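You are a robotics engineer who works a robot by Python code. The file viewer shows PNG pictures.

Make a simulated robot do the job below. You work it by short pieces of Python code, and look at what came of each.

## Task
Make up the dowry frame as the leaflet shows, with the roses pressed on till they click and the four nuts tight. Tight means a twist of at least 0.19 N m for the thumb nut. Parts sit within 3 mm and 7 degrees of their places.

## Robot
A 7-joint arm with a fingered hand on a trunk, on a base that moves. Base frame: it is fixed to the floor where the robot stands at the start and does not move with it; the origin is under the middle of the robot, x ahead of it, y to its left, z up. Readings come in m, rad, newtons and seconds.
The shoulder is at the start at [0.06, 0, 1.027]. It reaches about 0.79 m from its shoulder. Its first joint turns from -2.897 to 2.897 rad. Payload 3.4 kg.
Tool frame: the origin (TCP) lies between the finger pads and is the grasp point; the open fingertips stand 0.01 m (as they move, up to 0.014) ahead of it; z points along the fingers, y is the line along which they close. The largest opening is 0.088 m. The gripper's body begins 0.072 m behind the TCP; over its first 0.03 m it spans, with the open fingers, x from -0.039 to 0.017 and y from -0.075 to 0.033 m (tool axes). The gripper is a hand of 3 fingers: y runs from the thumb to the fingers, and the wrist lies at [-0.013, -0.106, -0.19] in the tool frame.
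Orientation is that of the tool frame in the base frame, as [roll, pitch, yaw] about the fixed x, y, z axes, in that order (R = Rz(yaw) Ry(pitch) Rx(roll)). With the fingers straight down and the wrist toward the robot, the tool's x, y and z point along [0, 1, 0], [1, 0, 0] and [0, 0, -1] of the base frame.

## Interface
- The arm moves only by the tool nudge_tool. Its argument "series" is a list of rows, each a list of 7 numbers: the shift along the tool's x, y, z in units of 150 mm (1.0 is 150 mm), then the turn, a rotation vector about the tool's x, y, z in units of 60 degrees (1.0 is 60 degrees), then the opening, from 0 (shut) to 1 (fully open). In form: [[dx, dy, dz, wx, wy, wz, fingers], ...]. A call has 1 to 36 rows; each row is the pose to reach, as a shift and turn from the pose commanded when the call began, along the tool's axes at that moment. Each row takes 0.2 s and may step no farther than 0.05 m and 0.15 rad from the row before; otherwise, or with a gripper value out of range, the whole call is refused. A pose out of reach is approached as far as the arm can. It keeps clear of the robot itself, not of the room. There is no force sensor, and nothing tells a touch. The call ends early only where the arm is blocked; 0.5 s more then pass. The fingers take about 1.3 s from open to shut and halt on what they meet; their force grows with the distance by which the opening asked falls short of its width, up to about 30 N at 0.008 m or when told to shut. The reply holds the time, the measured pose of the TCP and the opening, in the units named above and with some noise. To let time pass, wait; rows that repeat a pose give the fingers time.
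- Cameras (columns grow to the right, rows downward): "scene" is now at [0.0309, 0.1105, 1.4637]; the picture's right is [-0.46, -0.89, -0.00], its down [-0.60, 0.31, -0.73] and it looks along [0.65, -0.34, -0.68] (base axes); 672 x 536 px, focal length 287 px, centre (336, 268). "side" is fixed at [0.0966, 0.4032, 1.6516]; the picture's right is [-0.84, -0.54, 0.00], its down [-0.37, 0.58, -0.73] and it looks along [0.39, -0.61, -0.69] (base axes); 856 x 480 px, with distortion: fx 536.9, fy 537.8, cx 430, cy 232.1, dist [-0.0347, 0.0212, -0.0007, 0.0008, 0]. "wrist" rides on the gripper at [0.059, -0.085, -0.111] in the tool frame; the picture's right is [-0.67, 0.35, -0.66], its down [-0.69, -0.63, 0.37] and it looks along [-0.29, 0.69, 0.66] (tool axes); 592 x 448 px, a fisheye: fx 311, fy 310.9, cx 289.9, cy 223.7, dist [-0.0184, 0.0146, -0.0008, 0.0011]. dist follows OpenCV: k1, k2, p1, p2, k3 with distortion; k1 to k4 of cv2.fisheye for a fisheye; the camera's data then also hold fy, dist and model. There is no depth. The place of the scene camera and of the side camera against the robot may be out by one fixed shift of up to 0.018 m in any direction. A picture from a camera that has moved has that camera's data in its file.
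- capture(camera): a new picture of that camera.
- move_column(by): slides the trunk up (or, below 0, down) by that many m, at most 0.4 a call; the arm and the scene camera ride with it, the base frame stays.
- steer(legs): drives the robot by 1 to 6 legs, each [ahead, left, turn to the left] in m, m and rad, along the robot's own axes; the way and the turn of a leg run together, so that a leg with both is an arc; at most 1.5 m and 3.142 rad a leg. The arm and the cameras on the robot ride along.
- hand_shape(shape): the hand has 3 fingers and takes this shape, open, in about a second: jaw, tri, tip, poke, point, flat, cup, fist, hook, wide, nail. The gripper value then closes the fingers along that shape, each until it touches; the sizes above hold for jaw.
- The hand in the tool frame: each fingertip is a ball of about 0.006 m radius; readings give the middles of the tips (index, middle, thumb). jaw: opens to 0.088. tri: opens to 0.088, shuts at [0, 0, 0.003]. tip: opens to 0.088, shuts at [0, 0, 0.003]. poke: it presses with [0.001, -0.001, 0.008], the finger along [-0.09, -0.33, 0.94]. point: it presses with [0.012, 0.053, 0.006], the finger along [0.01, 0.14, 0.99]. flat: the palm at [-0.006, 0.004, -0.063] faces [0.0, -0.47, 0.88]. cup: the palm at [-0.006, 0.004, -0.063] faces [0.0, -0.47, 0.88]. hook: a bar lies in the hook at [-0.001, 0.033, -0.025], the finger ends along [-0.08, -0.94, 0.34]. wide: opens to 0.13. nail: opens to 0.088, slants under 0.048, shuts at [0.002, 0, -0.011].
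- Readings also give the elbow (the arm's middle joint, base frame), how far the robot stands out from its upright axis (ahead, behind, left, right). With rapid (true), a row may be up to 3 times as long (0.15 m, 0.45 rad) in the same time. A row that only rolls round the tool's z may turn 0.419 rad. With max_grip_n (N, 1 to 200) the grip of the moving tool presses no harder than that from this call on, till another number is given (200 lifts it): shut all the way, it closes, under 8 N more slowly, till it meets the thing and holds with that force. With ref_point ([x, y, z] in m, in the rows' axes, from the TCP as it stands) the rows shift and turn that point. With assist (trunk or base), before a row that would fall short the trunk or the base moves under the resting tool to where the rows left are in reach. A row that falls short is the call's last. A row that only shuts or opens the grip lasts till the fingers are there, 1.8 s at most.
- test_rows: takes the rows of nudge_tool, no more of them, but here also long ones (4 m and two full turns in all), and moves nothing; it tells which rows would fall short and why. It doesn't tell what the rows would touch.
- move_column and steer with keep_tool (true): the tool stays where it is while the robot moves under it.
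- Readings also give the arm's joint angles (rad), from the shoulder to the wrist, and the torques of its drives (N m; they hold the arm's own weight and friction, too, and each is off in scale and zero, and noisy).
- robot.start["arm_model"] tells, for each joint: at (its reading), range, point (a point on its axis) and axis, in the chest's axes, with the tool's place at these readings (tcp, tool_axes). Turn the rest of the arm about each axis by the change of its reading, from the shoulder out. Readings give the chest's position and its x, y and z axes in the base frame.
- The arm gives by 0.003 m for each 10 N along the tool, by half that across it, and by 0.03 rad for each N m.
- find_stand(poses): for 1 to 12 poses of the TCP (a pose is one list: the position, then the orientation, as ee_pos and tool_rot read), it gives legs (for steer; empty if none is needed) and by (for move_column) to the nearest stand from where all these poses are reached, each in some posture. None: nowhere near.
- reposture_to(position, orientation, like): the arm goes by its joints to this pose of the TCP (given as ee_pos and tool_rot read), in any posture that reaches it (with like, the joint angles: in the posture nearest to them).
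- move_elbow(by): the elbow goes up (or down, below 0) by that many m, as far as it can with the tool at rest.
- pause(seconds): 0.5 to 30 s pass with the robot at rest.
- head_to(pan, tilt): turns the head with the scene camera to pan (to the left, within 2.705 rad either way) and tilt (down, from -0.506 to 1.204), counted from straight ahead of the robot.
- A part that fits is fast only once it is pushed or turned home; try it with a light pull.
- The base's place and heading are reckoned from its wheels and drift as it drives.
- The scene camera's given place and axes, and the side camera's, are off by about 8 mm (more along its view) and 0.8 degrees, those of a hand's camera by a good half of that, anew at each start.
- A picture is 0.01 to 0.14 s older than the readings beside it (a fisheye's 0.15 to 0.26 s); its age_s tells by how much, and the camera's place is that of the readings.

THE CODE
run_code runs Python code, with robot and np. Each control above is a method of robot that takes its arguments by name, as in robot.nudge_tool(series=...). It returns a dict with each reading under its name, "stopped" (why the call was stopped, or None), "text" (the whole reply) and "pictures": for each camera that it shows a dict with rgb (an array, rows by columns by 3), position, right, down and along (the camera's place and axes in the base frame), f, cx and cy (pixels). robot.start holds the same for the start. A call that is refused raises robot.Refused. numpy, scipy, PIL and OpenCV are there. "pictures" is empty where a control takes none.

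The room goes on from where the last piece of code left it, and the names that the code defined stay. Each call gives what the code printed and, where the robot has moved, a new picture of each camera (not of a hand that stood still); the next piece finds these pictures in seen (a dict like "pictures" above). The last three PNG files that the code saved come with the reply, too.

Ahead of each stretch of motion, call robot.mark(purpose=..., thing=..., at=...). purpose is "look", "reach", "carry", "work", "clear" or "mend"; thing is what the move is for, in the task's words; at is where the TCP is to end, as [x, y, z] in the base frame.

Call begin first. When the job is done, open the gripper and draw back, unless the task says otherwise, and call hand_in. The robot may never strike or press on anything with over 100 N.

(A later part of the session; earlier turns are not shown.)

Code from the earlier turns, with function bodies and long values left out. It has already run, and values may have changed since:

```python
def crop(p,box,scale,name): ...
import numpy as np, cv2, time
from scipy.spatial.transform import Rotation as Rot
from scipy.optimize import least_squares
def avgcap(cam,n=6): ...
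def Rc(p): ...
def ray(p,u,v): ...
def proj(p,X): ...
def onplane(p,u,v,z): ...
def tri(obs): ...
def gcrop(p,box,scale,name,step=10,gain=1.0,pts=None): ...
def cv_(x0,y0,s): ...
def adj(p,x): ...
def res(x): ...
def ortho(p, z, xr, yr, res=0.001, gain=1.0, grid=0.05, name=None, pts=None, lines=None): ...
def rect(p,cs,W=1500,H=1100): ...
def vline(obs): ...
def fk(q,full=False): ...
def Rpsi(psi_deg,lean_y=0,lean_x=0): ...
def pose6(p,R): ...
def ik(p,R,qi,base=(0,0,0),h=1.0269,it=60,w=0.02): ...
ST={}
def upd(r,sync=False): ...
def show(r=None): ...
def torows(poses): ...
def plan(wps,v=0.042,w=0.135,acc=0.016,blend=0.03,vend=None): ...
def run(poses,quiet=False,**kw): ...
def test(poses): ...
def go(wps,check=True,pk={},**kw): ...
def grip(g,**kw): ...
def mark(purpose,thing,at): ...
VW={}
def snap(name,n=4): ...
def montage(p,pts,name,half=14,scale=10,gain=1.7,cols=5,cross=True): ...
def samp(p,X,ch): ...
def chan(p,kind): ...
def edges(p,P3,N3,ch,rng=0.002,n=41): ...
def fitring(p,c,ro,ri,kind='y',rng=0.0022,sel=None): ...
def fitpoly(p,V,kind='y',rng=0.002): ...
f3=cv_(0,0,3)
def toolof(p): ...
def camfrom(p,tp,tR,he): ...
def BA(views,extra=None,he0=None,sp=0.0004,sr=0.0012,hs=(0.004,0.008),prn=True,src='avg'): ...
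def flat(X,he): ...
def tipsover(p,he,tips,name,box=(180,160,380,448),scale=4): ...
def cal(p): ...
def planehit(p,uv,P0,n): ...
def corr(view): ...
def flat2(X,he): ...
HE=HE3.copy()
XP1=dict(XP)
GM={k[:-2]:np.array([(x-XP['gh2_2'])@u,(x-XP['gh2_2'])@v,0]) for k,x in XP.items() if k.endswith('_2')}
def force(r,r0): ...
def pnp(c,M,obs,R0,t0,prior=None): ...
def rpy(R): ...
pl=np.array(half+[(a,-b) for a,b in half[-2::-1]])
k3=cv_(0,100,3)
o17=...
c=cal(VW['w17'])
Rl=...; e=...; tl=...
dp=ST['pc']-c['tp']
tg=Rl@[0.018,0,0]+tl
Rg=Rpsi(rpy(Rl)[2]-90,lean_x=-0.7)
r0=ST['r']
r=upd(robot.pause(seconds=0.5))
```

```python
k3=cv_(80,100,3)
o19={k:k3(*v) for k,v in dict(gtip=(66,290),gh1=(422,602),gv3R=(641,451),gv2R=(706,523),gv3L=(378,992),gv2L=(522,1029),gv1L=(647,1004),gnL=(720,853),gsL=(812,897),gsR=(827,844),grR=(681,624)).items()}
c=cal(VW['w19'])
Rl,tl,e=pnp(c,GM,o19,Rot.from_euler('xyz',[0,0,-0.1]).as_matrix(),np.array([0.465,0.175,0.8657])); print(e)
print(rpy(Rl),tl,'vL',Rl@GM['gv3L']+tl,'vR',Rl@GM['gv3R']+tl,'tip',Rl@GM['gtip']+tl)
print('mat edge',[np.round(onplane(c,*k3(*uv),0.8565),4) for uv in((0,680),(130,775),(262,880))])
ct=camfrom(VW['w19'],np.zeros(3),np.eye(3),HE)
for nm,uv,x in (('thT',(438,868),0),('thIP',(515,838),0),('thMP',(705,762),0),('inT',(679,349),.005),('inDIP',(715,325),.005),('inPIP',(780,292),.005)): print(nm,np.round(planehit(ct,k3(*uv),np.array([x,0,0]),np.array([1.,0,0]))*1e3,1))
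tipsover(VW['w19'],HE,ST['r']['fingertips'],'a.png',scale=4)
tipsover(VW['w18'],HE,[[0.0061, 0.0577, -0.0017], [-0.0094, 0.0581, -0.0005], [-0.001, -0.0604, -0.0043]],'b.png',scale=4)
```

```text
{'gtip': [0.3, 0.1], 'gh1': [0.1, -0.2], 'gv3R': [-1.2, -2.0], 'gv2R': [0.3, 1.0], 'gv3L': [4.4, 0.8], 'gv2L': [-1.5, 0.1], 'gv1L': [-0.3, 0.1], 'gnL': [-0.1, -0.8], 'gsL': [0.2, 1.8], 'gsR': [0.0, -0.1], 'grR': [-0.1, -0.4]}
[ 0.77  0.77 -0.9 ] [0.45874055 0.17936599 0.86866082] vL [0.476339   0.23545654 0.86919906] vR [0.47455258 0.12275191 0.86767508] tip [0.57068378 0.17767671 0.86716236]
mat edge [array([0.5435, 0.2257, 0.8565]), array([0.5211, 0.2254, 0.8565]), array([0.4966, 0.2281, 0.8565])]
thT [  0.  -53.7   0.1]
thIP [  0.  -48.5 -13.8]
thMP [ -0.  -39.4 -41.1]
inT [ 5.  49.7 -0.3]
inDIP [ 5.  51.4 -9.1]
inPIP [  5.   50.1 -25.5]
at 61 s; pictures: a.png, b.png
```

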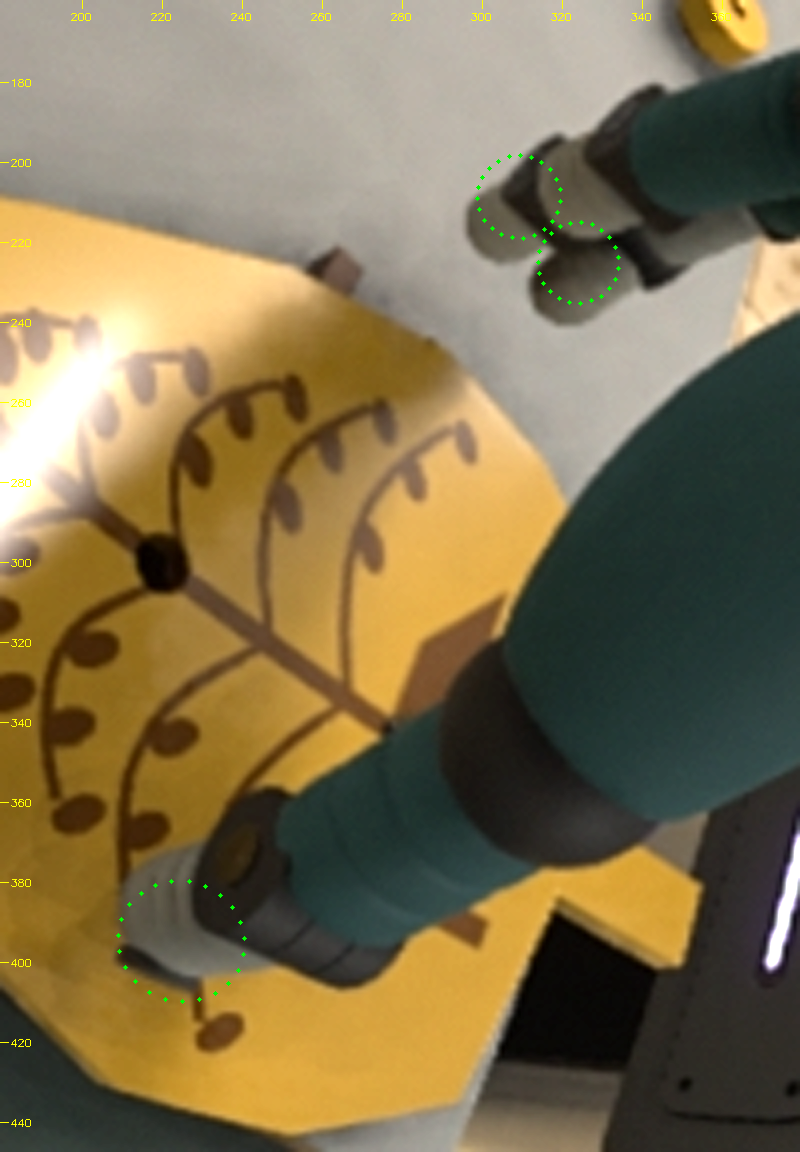

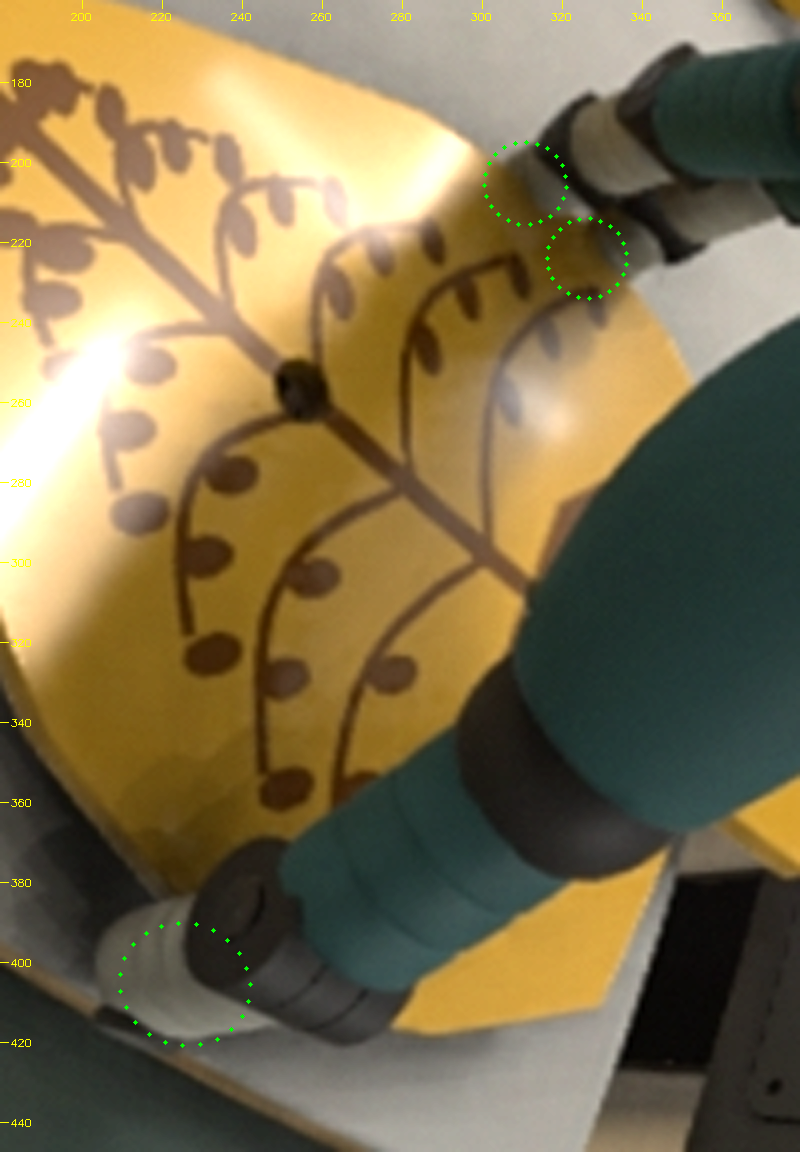

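```python
o19.pop('gv3L')
Rl,tl,e=pnp(c,GM,o19,Rot.from_euler('xyz',[0,0,-0.1]).as_matrix(),np.array([0.465,0.175,0.8660]),prior=np.array([1,1,.0003,.003,.003,1])); print(rpy(Rl),tl)
dp=ST['pc']-c['tp']; hd=rpy(Rl)[2]
tg=Rl@[-0.045,0,0]+tl; tg[2]=0.874
mark('mend','gold leaf',tg)
r=upd(robot.hand_shape(shape='nail')); ST['g']=1.0
go([(tg+dp+[0.01,0,0.012],Rpsi(hd-90),0.29),(tg+dp,Rpsi(hd-90),0.29)],pk=dict(v=0.012,blend=0.008))
r=upd(robot.pause(seconds=0.5)); snap('w20',2)
gcrop(VW['w20'],(20,40,380,380),3,'a.png',step=20,gain=1.5)
```

```text
[ 0.47  0.15 -0.53] [0.45849715 0.17935653 0.86877102]
t 64.2 stop None p [0.415, 0.1784, 0.8747] err mm [ 1.9 -1.6  1.6] deg [ 0.02 -0.06 -0.33] gap 0.0238 tips [[0.0034, 0.0136, -0.011], [-0.0076, -0.0032, -0.0397], [0.0014, -0.0169, -0.0117]]
   q [-0.44, 0.271, 0.531, 2.175, -0.517, 1.333, 2.786] tau [0.05, -6.18, 0.82, -3.34, -0.2, 0.41, 0.01] base [0.1316, 0.04, -0.069] chest z 1.0274
at 65 s; pictures: scene, wrist, side, a.png
```

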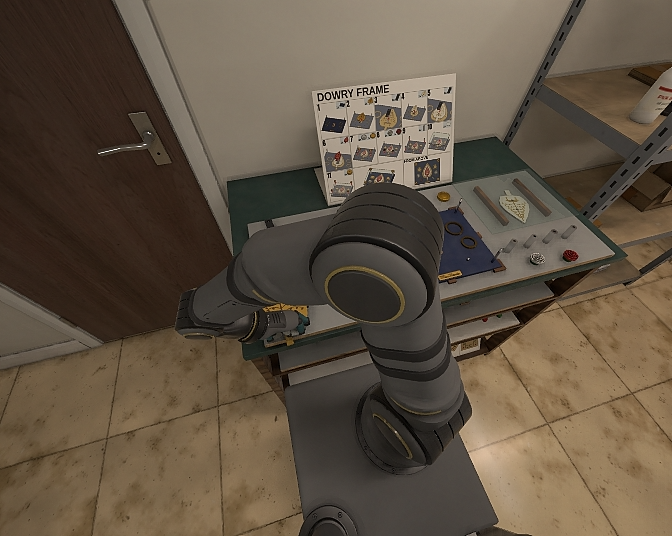

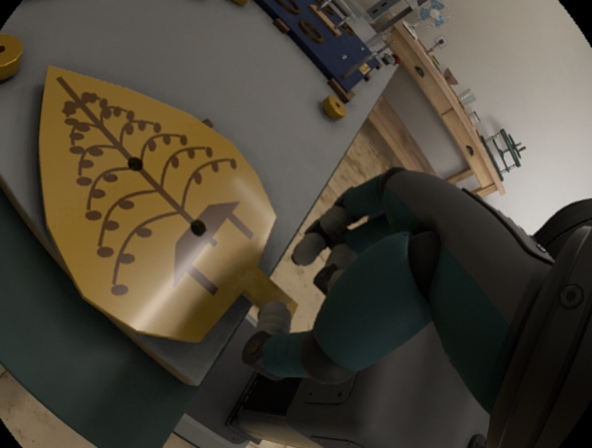

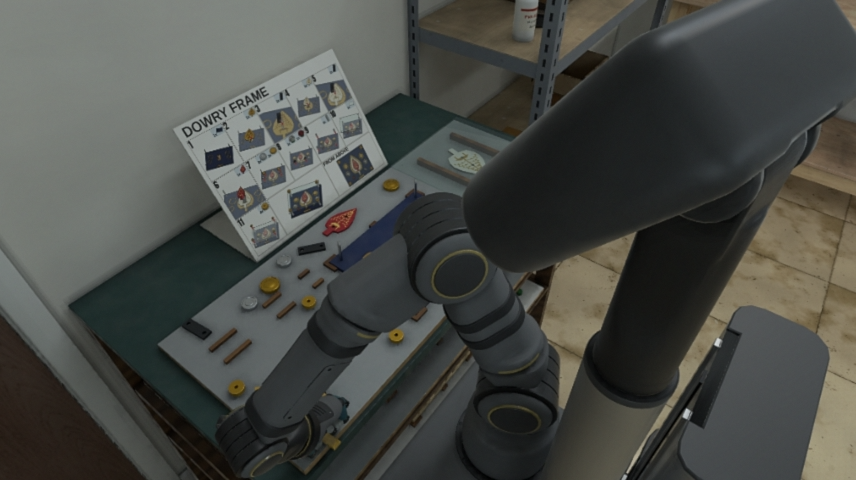

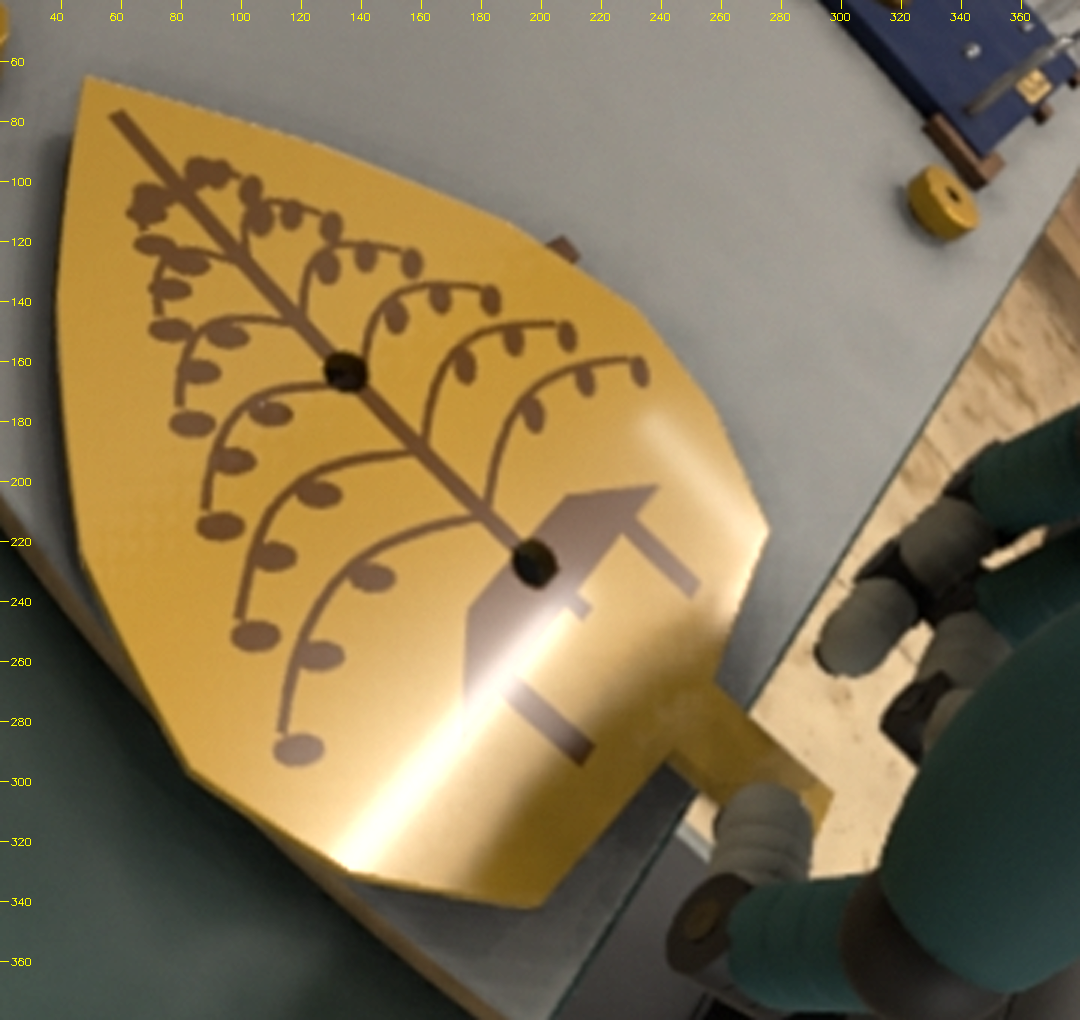

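```python
k3=cv_(20,40,3)
o20={k:k3(*v) for k,v in dict(gtip=(86,74),gh1=(346,371),gh2=(535,563),gv1R=(771,527),gv2R=(713,406),gv3R=(636,306),gnR=(716,679),gsR=(834,793),gnL=(670,753),gv1L=(540,906),gv2L=(349,869),gv3L=(188,766),grR=(660,484)).items()}
c=cal(VW['w20'])
Rl,tl,e=pnp(c,GM,o20,Rot.from_euler('xyz',[0,0,0]).as_matrix(),np.array([0.458,0.179,0.8660])); print(e); print(rpy(Rl),tl,c['tp'])
print('notch tool',(Rl@(GM['gnL']+GM['gnR'])/2+tl-c['tp'])@c['tR'])
PB=XP1['pBt'].copy(); PF=XP1['pFt'].copy(); print(PB,PF)
```

```text
{'gtip': [-0.2, -0.1], 'gh1': [0.0, -0.0], 'gh2': [0.1, -0.6], 'gv1R': [0.0, 1.3], 'gv2R': [-0.2, 0.0], 'gv3R': [1.1, 1.6], 'gnR': [-0.8, 0.7], 'gsR': [0.4, -0.2], 'gnL': [1.6, -2.1], 'gv1L': [-0.5, -0.6], 'gv2L': [-0.8, 0.8], 'gv3L': [0.9, 0.1], 'grR': [-0.1, -0.1]}
[ 0.69  0.26 -0.78] [0.46025983 0.17978881 0.86972041] [0.41419953 0.17849895 0.87526515]
notch tool [ 0.01229128 -0.00214684  0.00538055]
[ 0.5555721  -0.2367797   0.89917839] [ 0.51536132 -0.23400371  0.89928767]
at 65 s; pictures: none, as the robot has not moved
```

```python
dp=ST['pc']-c['tp']
tg=c['tp']+c['tR']@np.array([0.0015,-0.0015,0]); tg[2]=0.859
go([(tg+dp,None,None)],pk=dict(v=0.007))
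grip(0.0,max_grip_n=15); r=upd(robot.pause(seconds=0.5)); show()
tip=np.array([0.566,0.174]); Lh=0.155
def trail(tip,head,ztcp,surf=0.857,lean=0):
    hgt=ztcp+0.006-surf; d=np.sqrt(Lh**2-hgt**2); a=np.radians(head)
    return (np.r_[tip-d*np.array([np.cos(a),np.sin(a)]),ztcp]+dp,Rpsi(head-90,lean_y=lean),0.0)
wps=[trail(tip+[0.004,0.003],0,0.885),trail(tip,8,0.918,lean=-5),trail(tip+[-0.004,-0.003],35,0.928,lean=-8),trail(tip+[-0.01,-0.008],62,0.93,lean=-8),trail(tip+[-0.015,-0.02],86,0.93,lean=-8)]
mark('carry','gold leaf',[0.472,-0.231,0.91])
go(wps,pk=dict(v=0.016,w=0.10,acc=0.005))
snap('w21',2)
gcrop(VW['w21'],(20,40,380,380),3,'a.png',step=20,gain=1.5)
```

```text
t 65.8 stop None p [0.4152, 0.1816, 0.8582] err mm [0.6 0.1 1.4] deg [-0.09 -0.06 -0.33] gap 0.0252 tips [[0.0015, 0.0185, -0.01], [-0.0077, -0.0023, -0.039], [0.0019, -0.0192, -0.0119]]
   q [-0.456, 0.33, 0.518, 2.169, -0.546, 1.3, 2.826] tau [-0.36, -6.45, 0.85, -3.12, -0.27, 0.34, 0.08] base [0.1316, 0.04, -0.069] chest z 1.0274
t 67.5 stop None p [0.4164, 0.181, 0.8575] err mm [ 1.8 -0.5  0.7] deg [ 0.02 -0.06 -0.33] gap 0.0076 tips [[0.0068, 0.0083, -0.0107], [-0.0082, -0.0027, -0.0447], [0.0008, -0.0118, -0.0122]]
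   q [-0.456, 0.333, 0.518, 2.168, -0.548, 1.3, 2.826] tau [-0.12, -6.94, 1.06, -3.17, -0.2, 0.43, 0.02] base [0.1316, 0.04, -0.069] chest z 1.0274
t 68.0 stop None p [0.4164, 0.1811, 0.8575] err mm [ 1.8 -0.4  0.7] deg [ 0.02 -0.06 -0.33] gap 0.0074 tips [[0.0047, 0.0074, -0.0098], [-0.0071, -0.0026, -0.0475], [0.0008, -0.0118, -0.0122]]
   q [-0.456, 0.333, 0.518, 2.168, -0.548, 1.3, 2.826] tau [-0.06, -6.75, 0.94, -3.13, -0.2, 0.46, 0.03] base [0.1316, 0.04, -0.069] chest z 1.0274
t 72.7 stop None p [0.5419, 0.0217, 0.9278] err mm [ 1.3 -0.8 -0. ] deg [ 0.04  0.09 -0.07] gap 0.0073 tips [[0.0047, 0.0074, -0.0098], [-0.008, -0.0023, -0.0493], [0.0044, -0.013, -0.0118]]
   q [-0.232, -0.19, -0.126, 2.45, -0.688, 0.305, 0.654] tau [-0.28, -4.01, 0.08, -4.64, 0.01, -0.5, 0.03] base [0.1316, 0.04, -0.069] chest z 1.0274
at 73 s; pictures: scene, wrist, side, a.png
```

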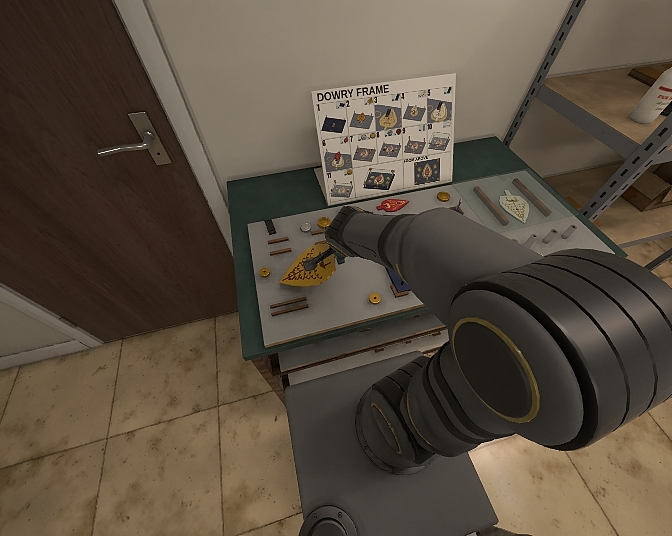

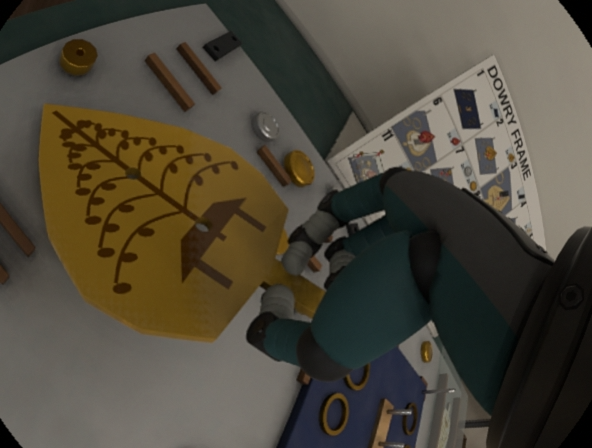

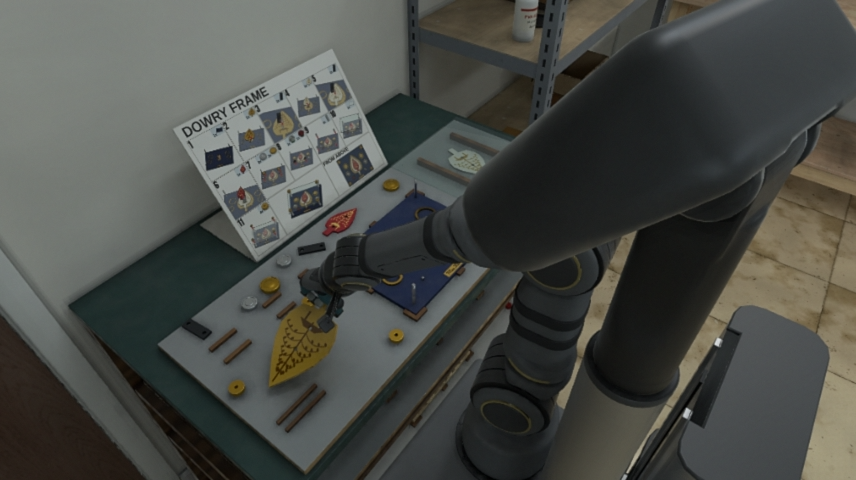

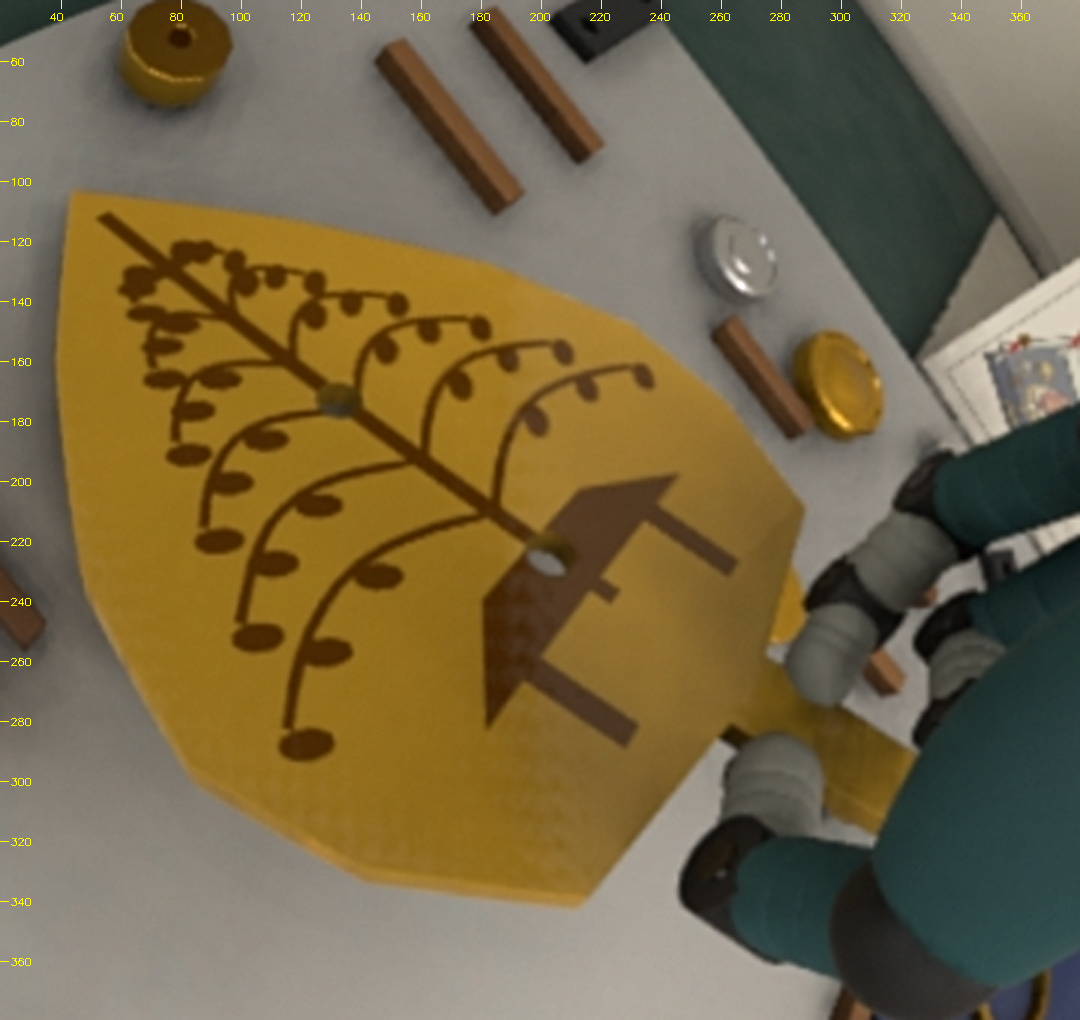

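```python
dp=np.array([-0.001,0.0005,0])
def onpin(head,dist,pitch,lean=0):
    a=np.radians(head); b=np.radians(pitch)
    return (np.r_[PB[:2]-dist*np.cos(b)*np.array([np.cos(a),np.sin(a)]),0.9015+dist*np.sin(b)-0.005]+dp,Rpsi(head-90,lean_y=lean),0.0)
wps=[(np.array([0.545,-0.12,0.932])+dp,Rpsi(-2,lean_y=-8),0.0),(np.array([0.551,-0.25,0.932])+dp,Rpsi(-3,lean_y=-8),0.0),onpin(86,0.074,22,-5)]
go(wps,pk=dict(v=0.02,w=0.10,acc=0.005))
snap('w22',2)
gcrop(VW['w22'],(0,0,400,448),3,'a.png',step=20,gain=1.5)
```

```text
t 77.2 stop None p [0.5497, -0.3048, 0.9237] err mm [-0.1 -0.1 -0.5] deg [-0.16 -0.02 -0.11] gap 0.0073 tips [[0.0047, 0.0074, -0.0098], [-0.008, -0.0023, -0.0493], [0.0044, -0.013, -0.0118]]
   q [-1.56, -0.597, -2.201, 1.733, -0.103, 0.51, -0.813] tau [-0.09, 8.49, 3.6, -4.03, 0.21, -0.47, 0.07] base [0.1316, 0.0401, -0.069] chest z 1.0268
at 77 s; pictures: scene, wrist, side, a.png
```

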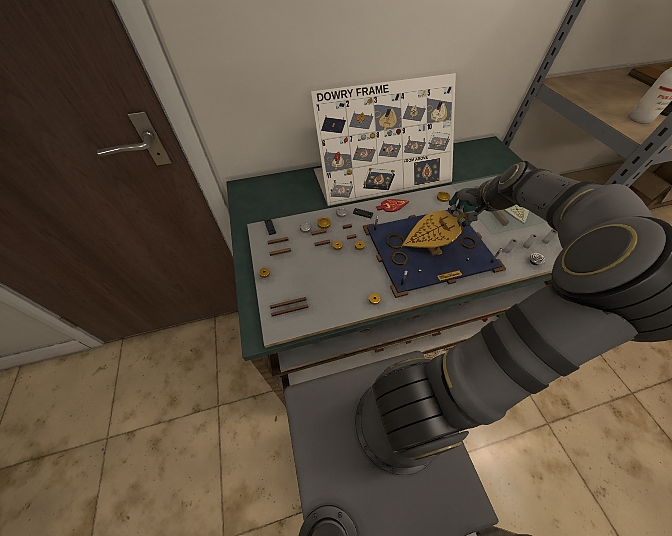

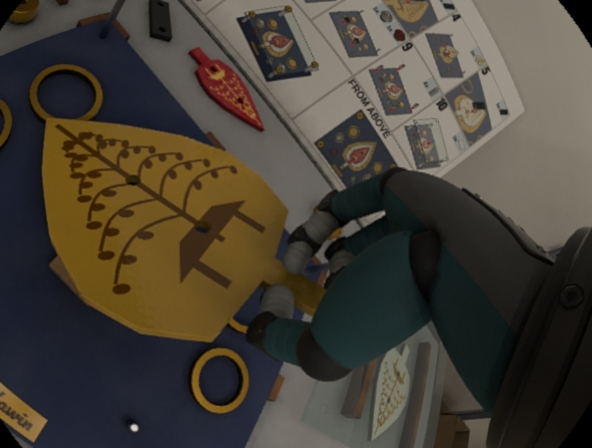

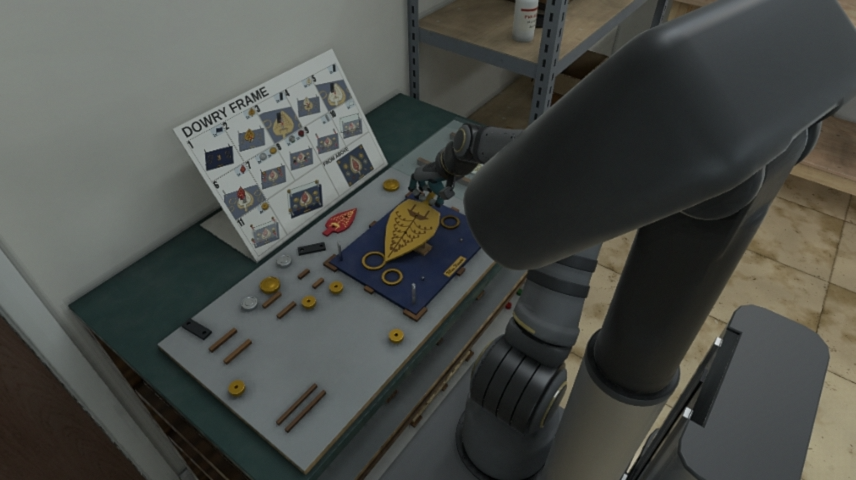

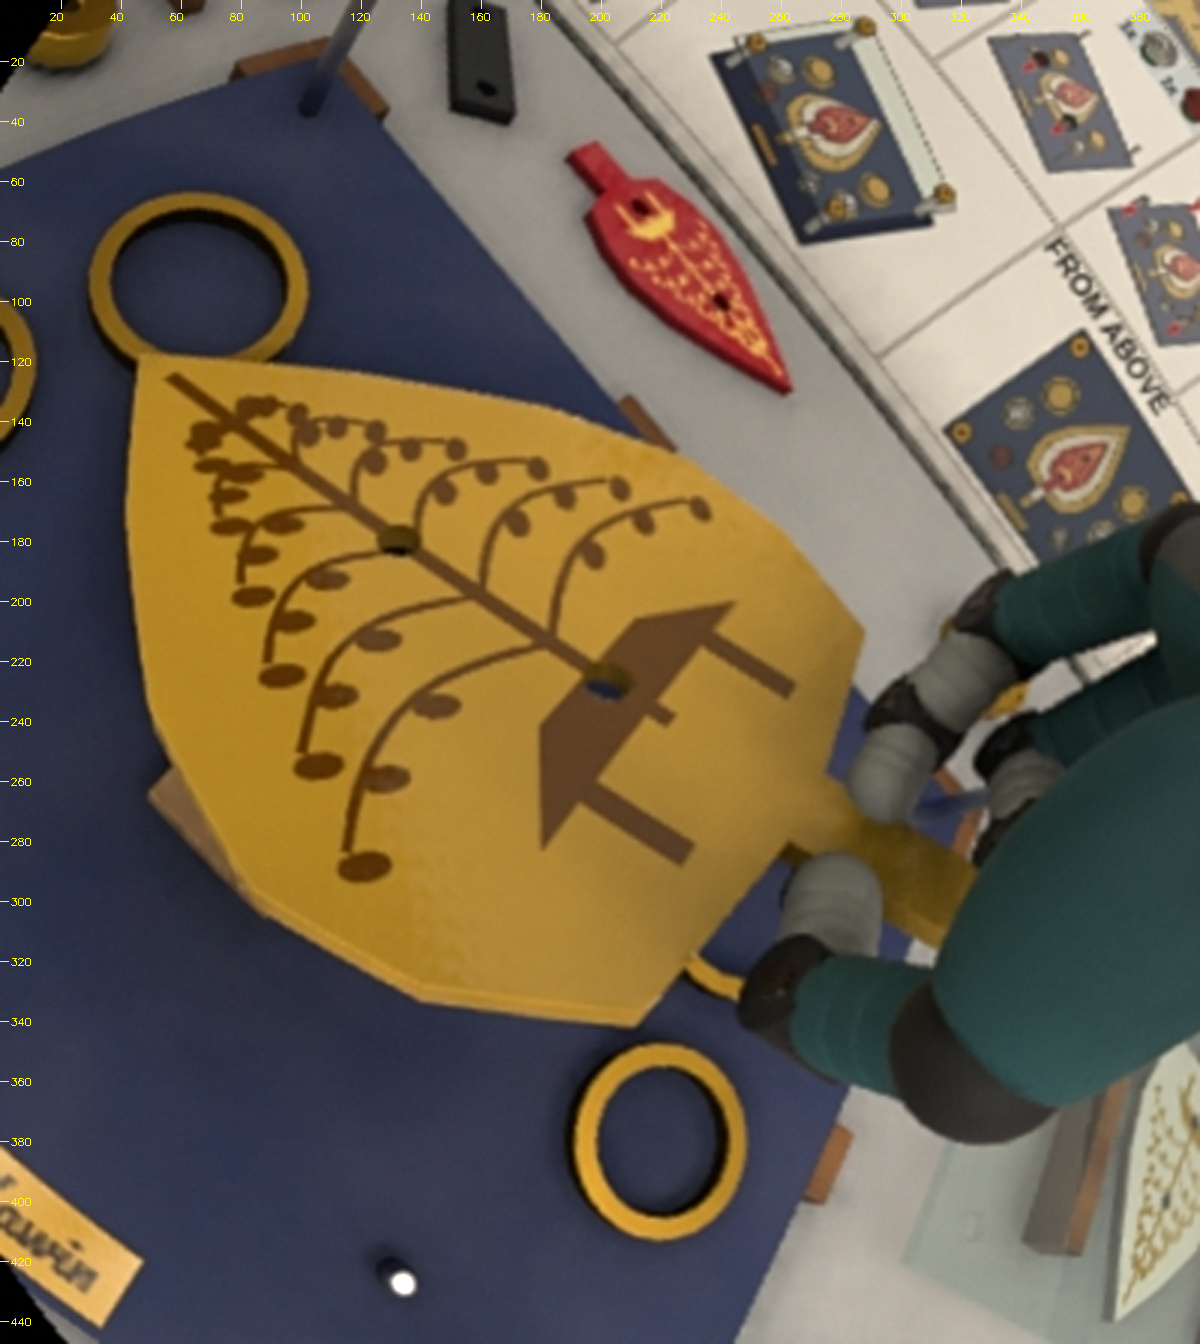

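```python
o22={k:f3(*v) for k,v in dict(gtip=(139,352),gh1=(398,540),gh2=(608,681),gv1R=(866,631),gv2R=(780,526),gv3R=(686,457),gnR=(824,772),gnL=(787,840),gv1L=(638,1013),gv2L=(420,985),grR=(739,599),grL=(542,851)).items()}
c=cal(VW['w22'])
Rl,tl,e=pnp(c,GM,o22,Rot.from_euler('xyz',[0,0.4,1.5]).as_matrix(),np.array([0.55,-0.265,0.915])); print(e); print(rpy(Rl),tl,'tip',Rl@GM['gtip']+tl)
print('notch tool',(Rl@(GM['gnL']+GM['gnR'])/2+tl-c['tp'])@c['tR'])
print('pins in leaf',(PB-tl)@Rl,(PF-tl)@Rl)
cc_,ro,ri,e=fitring(c,onplane(c,*f3(660,1141),0.870),0.020,0.0153,kind='R'); print('rRs',cc_,ro,ri); print('stR',onplane(c,*f3(402,1281),0.8705),XP1['stR'],'np2',onplane(c,*f3(146,1261),0.866),XP1['np2'],'rLb',fitring(c,XP1['rLb'],.024,.0192,kind='R')[0],XP1['rLb'])
ps=plan([onpin(65,0.074,17,-3),onpin(42,0.074,14),onpin(19,0.074,12),onpin(-4,0.074,11)],v=0.016,w=0.10,acc=0.005); test(ps)
```

```text
{'gtip': [-0.2, -0.1], 'gh1': [0.1, 0.2], 'gh2': [-0.2, -0.5], 'gv1R': [0.2, -0.7], 'gv2R': [0.9, 0.4], 'gv3R': [1.8, 0.1], 'gnR': [-0.3, 0.3], 'gnL': [-0.2, 0.1], 'gv1L': [1.4, -0.4], 'gv2L': [0.1, 0.9], 'grR': [-1.3, 0.0], 'grL': [-0.4, -0.5]}
[ 4.21 24.3  86.56] [ 0.55040742 -0.26045738  0.91771073] tip [ 0.55646283 -0.15859202  0.8716329 ]
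notch tool [ 0.01328058 -0.00228615 -0.00879517]
pins in leaf [ 0.02945014 -0.00424125 -0.00674202] [ 0.02973276  0.03597325 -0.0094511 ]
rRs [ 0.51013463 -0.33187057  0.87      ] 0.019944079449250036 0.015463637782239595
stR [ 0.46218452 -0.29676224  0.8705    ] [ 0.4634128  -0.29691031  0.87056377] np2 [ 0.44186219 -0.25940716  0.866     ] [ 0.44284518 -0.2592788   0.86604136] rLb [ 0.57842945 -0.15160698  0.87006251] [ 0.57911416 -0.15236566  0.87006251]
19 rows: every row is in reach
fingertips at the last pose, as now bent (base frame): [[0.487, -0.24, 0.921], [0.475, -0.229, 0.96], [0.488, -0.219, 0.923]]
at 77 s; pictures: scene, wrist, side
```

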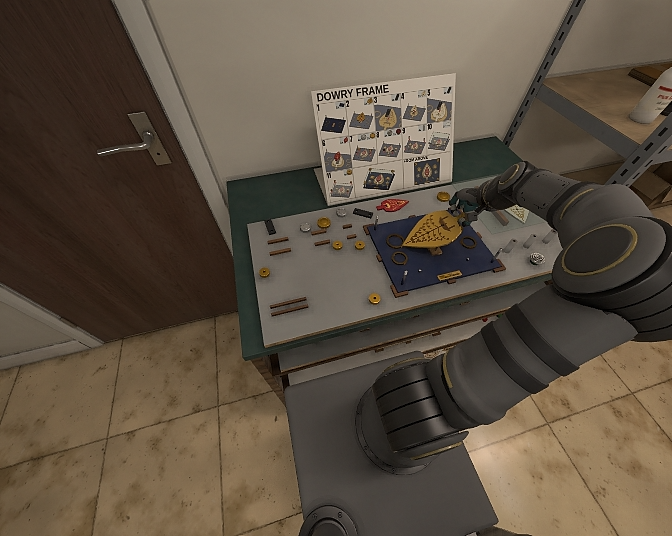

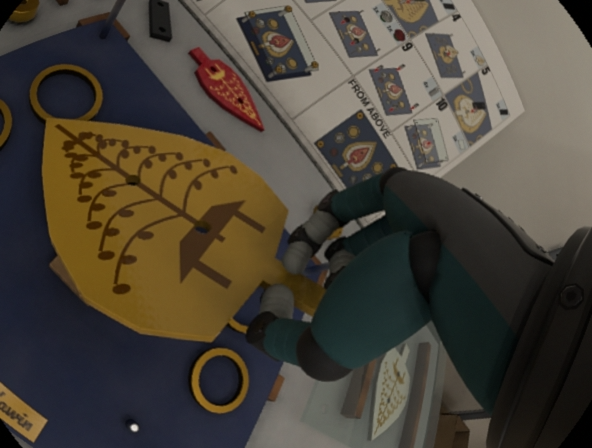

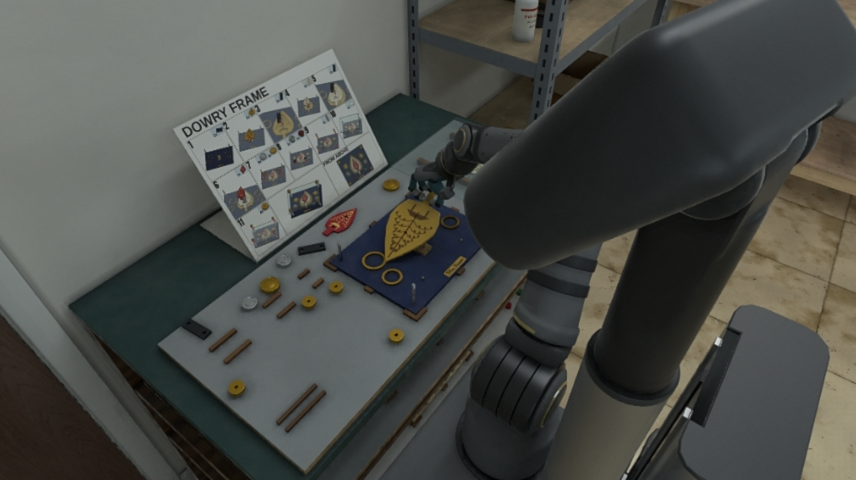

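```python
go([onpin(85,0.074,15,-3),onpin(65,0.074,12),onpin(42,0.074,11),onpin(19,0.074,10),onpin(-4,0.074,10)],pk=dict(v=0.016,w=0.10,acc=0.005,blend=0.015))
snap('w23',2)
gcrop(VW['w23'],(0,0,400,448),3,'a.png',step=20,gain=1.5)
```

```text
t 82.5 stop None p [0.4828, -0.2306, 0.9091] err mm [ 0.9  0.6 -0.2] deg [0.04 0.11 0.1 ] gap 0.0073 tips [[0.0047, 0.0074, -0.0098], [-0.008, -0.0023, -0.0493], [0.0055, -0.0126, -0.0123]]
   q [-1.819, -0.239, -2.197, 2.149, -1.096, 0.901, 1.892] tau [0.32, 5.84, 1.35, -3.79, -0.38, 0.05, 0.04] base [0.1316, 0.04, -0.069] chest z 1.0266
at 83 s; pictures: scene, wrist, side, a.png
```

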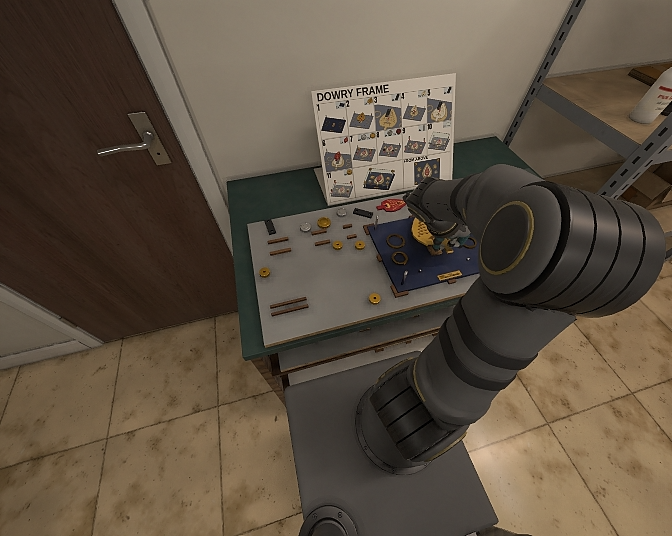

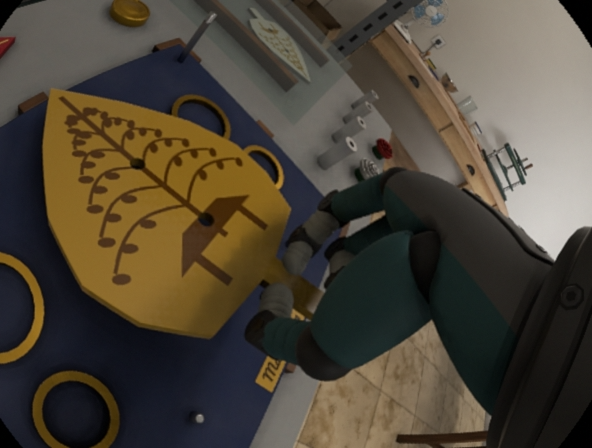

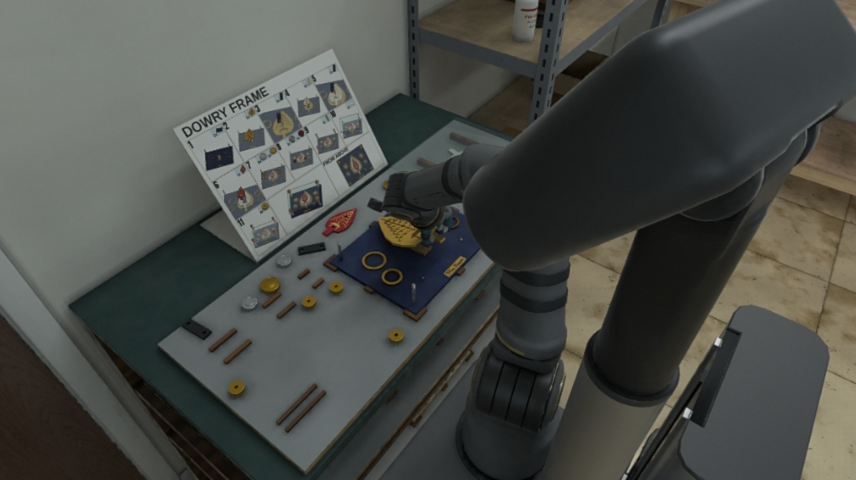

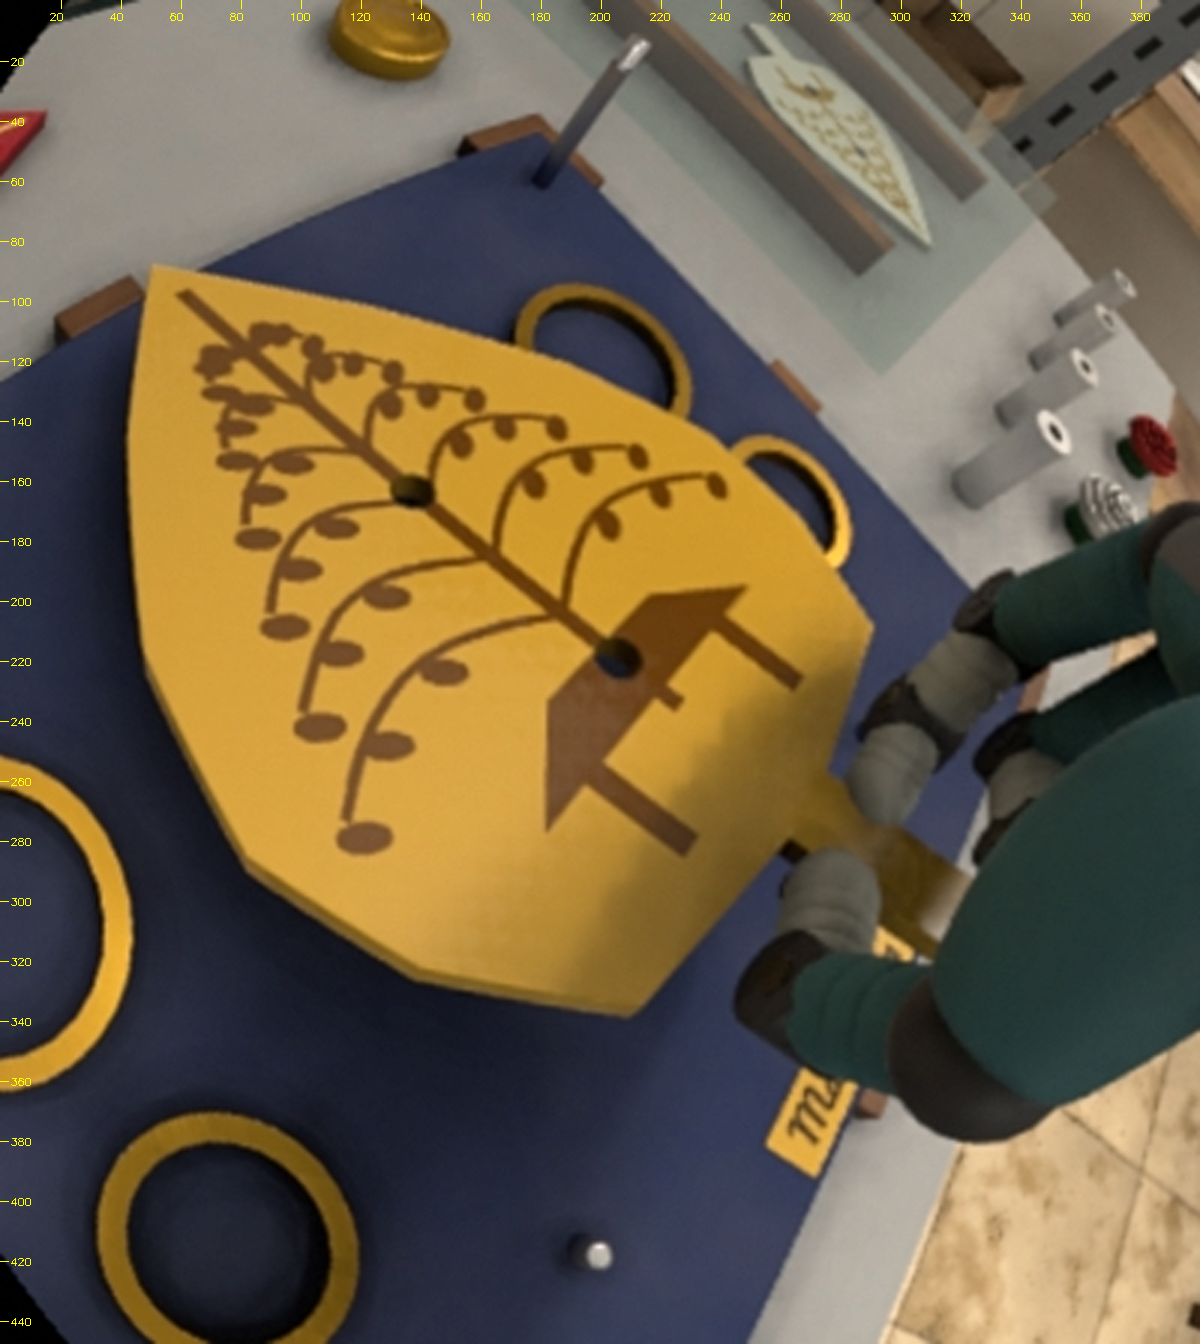

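```python
def Rz(a): return Rot.from_rotvec([0,0,a]).as_matrix()
XB=dict(XP1); XB['rRs']=np.array([0.5110,-0.3322,0.8701])
vv=(XB['stL']-XB['stR'])+(XB['rLb']-XB['rRb'])+(XB['rLs']-XB['rRs']); TH=np.arctan2(vv[1],vv[0])-np.pi/2; print(np.degrees(TH))
O=(XB['FLt']+XB['BLt'])/2; mid=(XB['stL']+XB['stR']+XB['rLb']+XB['rRb']+XB['rLs']+XB['rRs']+PB+PF)/8; vB=Rz(TH)[:,1]; O=O+((mid-O)@vB)*vB; O[2]=0.866
for k in('FLt','BLt','stL','stR','rLb','rRb','rLs','rRs','pBt','pFt','np1','np2','np3','np4','pd1','pd2','pd3','pd4'): print(k,np.round((XB[k]-O)@Rz(TH)*1e3,1),end='; ')
print(O)
```

```text
-3.8570391526799432
FLt [-91.  121.9  50.5]; BLt [ 91.  121.8  51.2]; stL [-68.6  66.3   4.4]; stR [-68.7 -66.2   4.6]; rLb [37.  85.8  4.1]; rRb [ 37.  -85.6   4.1]; rLs [-19.   97.7   4.1]; rRs [-18.9 -98.2   4.1]; pBt [19.2  0.  33.2]; pFt [-21.1   0.1  33.3]; np1 [-91.6  30.   -0.2]; np2 [-91.8 -30.    0. ]; np3 [-105.8  -30.3   -0.2]; np4 [-105.9   29.9   -0.3]; pd1 [31.3 14.2  4.5]; pd2 [ 31.4 -14.2   4.7]; pd3 [-32.9 -14.1   4.5]; pd4 [-32.8  13.9   4.4]; [ 0.53643009 -0.23550371  0.866     ]
at 83 s; pictures: none, as the robot has not moved
```

```python
BM={k:np.array(v)*1e-3 for k,v in dict(FLt=(-91,121.8,50.8),BLt=(91,121.8,50.8),FRt=(-91,-121.8,50.8),BRt=(91,-121.8,50.8),FLb=(-91,121.8,0),BLb=(91,121.8,0),FRb=(-91,-121.8,0),BRb=(91,-121.8,0),stL=(-68.6,66.2,4.5),stR=(-68.6,-66.2,4.5),rLb=(37,85.7,4.1),rRb=(37,-85.7,4.1),rLs=(-19,98,4.1),rRs=(-19,-98,4.1),pBt=(19.2,0,33.2),pFt=(-21,0,33.2),np1=(-91.7,30,0),np2=(-91.7,-30,0),np3=(-105.8,-30,0),np4=(-105.8,30,0),pd1=(31.3,14.1,4.5),pd2=(31.3,-14.1,4.5),pd3=(-32.8,-14.1,4.5),pd4=(-32.8,14.1,4.5)).items()}
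BP=[Rz(TH),O.copy()]
RING={'rLb':(.0239,.0193),'rRb':(.0239,.0193),'rLs':(.0199,.0154),'rRs':(.0199,.0154)}
HANDPOLY=np.array([(255,300),(243,335),(300,380),(350,385),(430,325),(490,415),(592,448),(592,225),(500,200),(400,162),(335,185),(285,235),(278,275)],np.float32)
def boardfit(c,obs={},rings='rLb rRb rLs rRs',occl=[],R0=None,t0=None,prior=(.002,.002,.002,.004,.004,.008),rng=0.002,outer_only=False):
    R0=BP[0] if R0 is None else R0; t0=BP[1] if t0 is None else t0; R,t=R0,t0; ch=chan(c,'R'); prior=np.array(prior)
    ks=list(obs); X=np.array([BM[k] for k in ks]).reshape(-1,3); U=np.array([obs[k] for k in ks]).reshape(-1,2); x=np.zeros(6)
    a=np.linspace(0,2*np.pi,48,endpoint=False); N=np.c_[np.cos(a),np.sin(a),0*a]
    for it in range(4):
        EM=[];EU=[];EN=[]
        if it>0 or not ks:
          for k in rings.split():
            for rad,sg in zip(RING[k][:1 if outer_only else 2],(1,-1)):
                M=BM[k]+N*rad; W=M@R.T+t; Nw=sg*N@R.T; uv=proj(c,W)
                ok=np.array([4<u<588 and 4<v<444 and np.hypot(u-290,v-224)<335 and all(cv2.pointPolygonTest(np.float32(pl),(float(u),float(v)),True)<-5 for pl in occl+[HANDPOLY]) for u,v in uv])
                if ok.sum()<3: continue
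                o,w=edges(c,W[ok],Nw[ok],ch,rng); m=w>0.3*np.median(w); We=(W[ok]+Nw[ok]*o[:,None])[m]; T=np.cross([0,0,1],Nw[ok][m])
                tt=proj(c,We+T*1e-4)-proj(c,We); nn=np.c_[tt[:,1],-tt[:,0]]; nn/=np.linalg.norm(nn,axis=1,keepdims=True)
                EM.append(M[ok][m]); EU.append(proj(c,We)); EN.append(nn)
        if EM: EM,EU,EN=map(np.vstack,(EM,EU,EN))
        def res(x):
            R=Rot.from_rotvec(x[3:]).as_matrix()@R0; r=[x/prior]
            if ks: r.append(((proj(c,X@R.T+t0+x[:3])-U)/0.4).ravel())
            if len(EM): r.append(((proj(c,EM@R.T+t0+x[:3])-EU)*EN).sum(1)/0.8)
            return np.concatenate(r)
        s=least_squares(res,x,loss='cauchy',x_scale=1e-3); x=s.x; R=Rot.from_rotvec(x[3:]).as_matrix()@R0; t=t0+x[:3]
    print('board shift',np.round(x*1e3,1),'edge pts',len(EM),'med px',np.round(np.median(np.abs(s.fun[6+2*len(ks):]))*.8,2) if len(EM) else None,dict(zip(ks,np.round(s.fun[6:6+2*len(ks)].reshape(-1,2)*.4,1).tolist())))
    return R,t
GOUT=np.c_[pl*1e-3,np.zeros(len(pl))]
o23={k:f3(*v) for k,v in dict(gtip=(152,264),gh1=(412,492),gh2=(618,657),gv1R=(875,626),gv2R=(797,517),gv3R=(709,435),gnR=(827,769),gnL=(788,838),gv1L=(634,1005),gv2L=(413,965),gv3L=(246,857),grR=(750,585),grL=(546,833)).items()}
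c=cal(VW['w23'])
Rl,tl,e=pnp(c,GM,o23,Rot.from_euler('xyz',[0,0.2,-0.1]).as_matrix(),np.array([0.53,-0.235,0.91])); print(e); print(rpy(Rl),tl)
Rb,tb=boardfit(c,{k:f3(*v) for k,v in dict(stL=(599,1254),BRt=(638,43),BRb=(541,181),np1=(765,1141),np4=(813,1179)).items()},occl=[proj(c,GOUT@Rl.T+tl)])
pb=Rb@BM['pBt']+tb; pf=Rb@BM['pFt']+tb
print('pins in leaf',np.round((pb-tl)@Rl*1e3,1),np.round((pf-tl)@Rl*1e3,1)); print('notch tool',(Rl@(GM['gnL']+GM['gnR'])/2+tl-c['tp'])@c['tR'])
```

```text
{'gtip': [0.0, 0.2], 'gh1': [-0.1, -0.0], 'gh2': [0.0, 0.2], 'gv1R': [-0.1, 0.5], 'gv2R': [0.2, -0.6], 'gv3R': [0.8, -0.3], 'gnR': [-0.2, 0.9], 'gnL': [-0.0, -0.1], 'gv1L': [1.7, -0.1], 'gv2L': [0.5, 0.5], 'gv3L': [-0.2, -0.3], 'grR': [-0.6, 0.0], 'grL': [-0.8, -1.1]}
[ 4.15 12.96 -5.06] [ 0.52824022 -0.23169213  0.91193421]
board shift [-0.1  1.7  0.2 -1.2 -2.6  1.9] edge pts 212 med px 0.16 {'stL': [-2.3, -0.1], 'BRt': [2.5, 0.7], 'BRb': [1.8, 0.9], 'np1': [-0.2, 1.1], 'np4': [0.8, -0.5]}
pins in leaf [29.5 -1.3 -6. ] [ -9.7  -2.9 -15. ]
notch tool [ 0.01364703 -0.0026976  -0.01004245]
at 83 s; pictures: none, as the robot has not moved
```

```python
pin_tool=np.array([0.004,-0.0027,-0.009]); pw=c['tp']+c['tR']@pin_tool; pl_=(pw-tl)@Rl; print('pinch in leaf',pl_)
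hb=np.arctan2(Rb[1,0],Rb[0,0])
def leaf_target(pitch,dz):
    R=Rot.from_euler('xyz',[np.radians(3),np.radians(pitch),hb]).as_matrix(); t=pb+[0,0,0.0023+dz]-R@np.array([0.0401,0,-0.004]); return R@pl_+t
d=leaf_target(4,0)-pw; print(d)
go([(ST['pc']+d*[0.45,0.9,0.9],Rpsi(-93.3),0.0),(ST['pc']+d,Rpsi(-93.3),0.0)],pk=dict(v=0.004,acc=0.003,blend=0.003))
snap('w24',2)
gcrop(VW['w24'],(20,40,330,360),4,'a.png',step=20,gain=1.5)
```

```text
pinch in leaf [-0.04292191 -0.00020955 -0.00313364]
[-0.01304221 -0.00189827 -0.01014222]
t 84.0 stop None p [0.4695, -0.2342, 0.9013] err mm [ 0.7 -1.1  2.1] deg [ 0.09 -0.01 -0.02] gap 0.0073 tips [[0.0047, 0.0074, -0.0098], [-0.008, -0.0023, -0.0493], [0.0055, -0.0126, -0.0123]]
   q [-1.785, -0.218, -2.204, 2.201, -1.122, 0.845, 1.906] tau [0.3, 5.0, 0.84, -3.73, -0.36, 0.49, -0.02] base [0.1316, 0.04, -0.069] chest z 1.0266
at 84 s; pictures: scene, wrist, side, a.png
```

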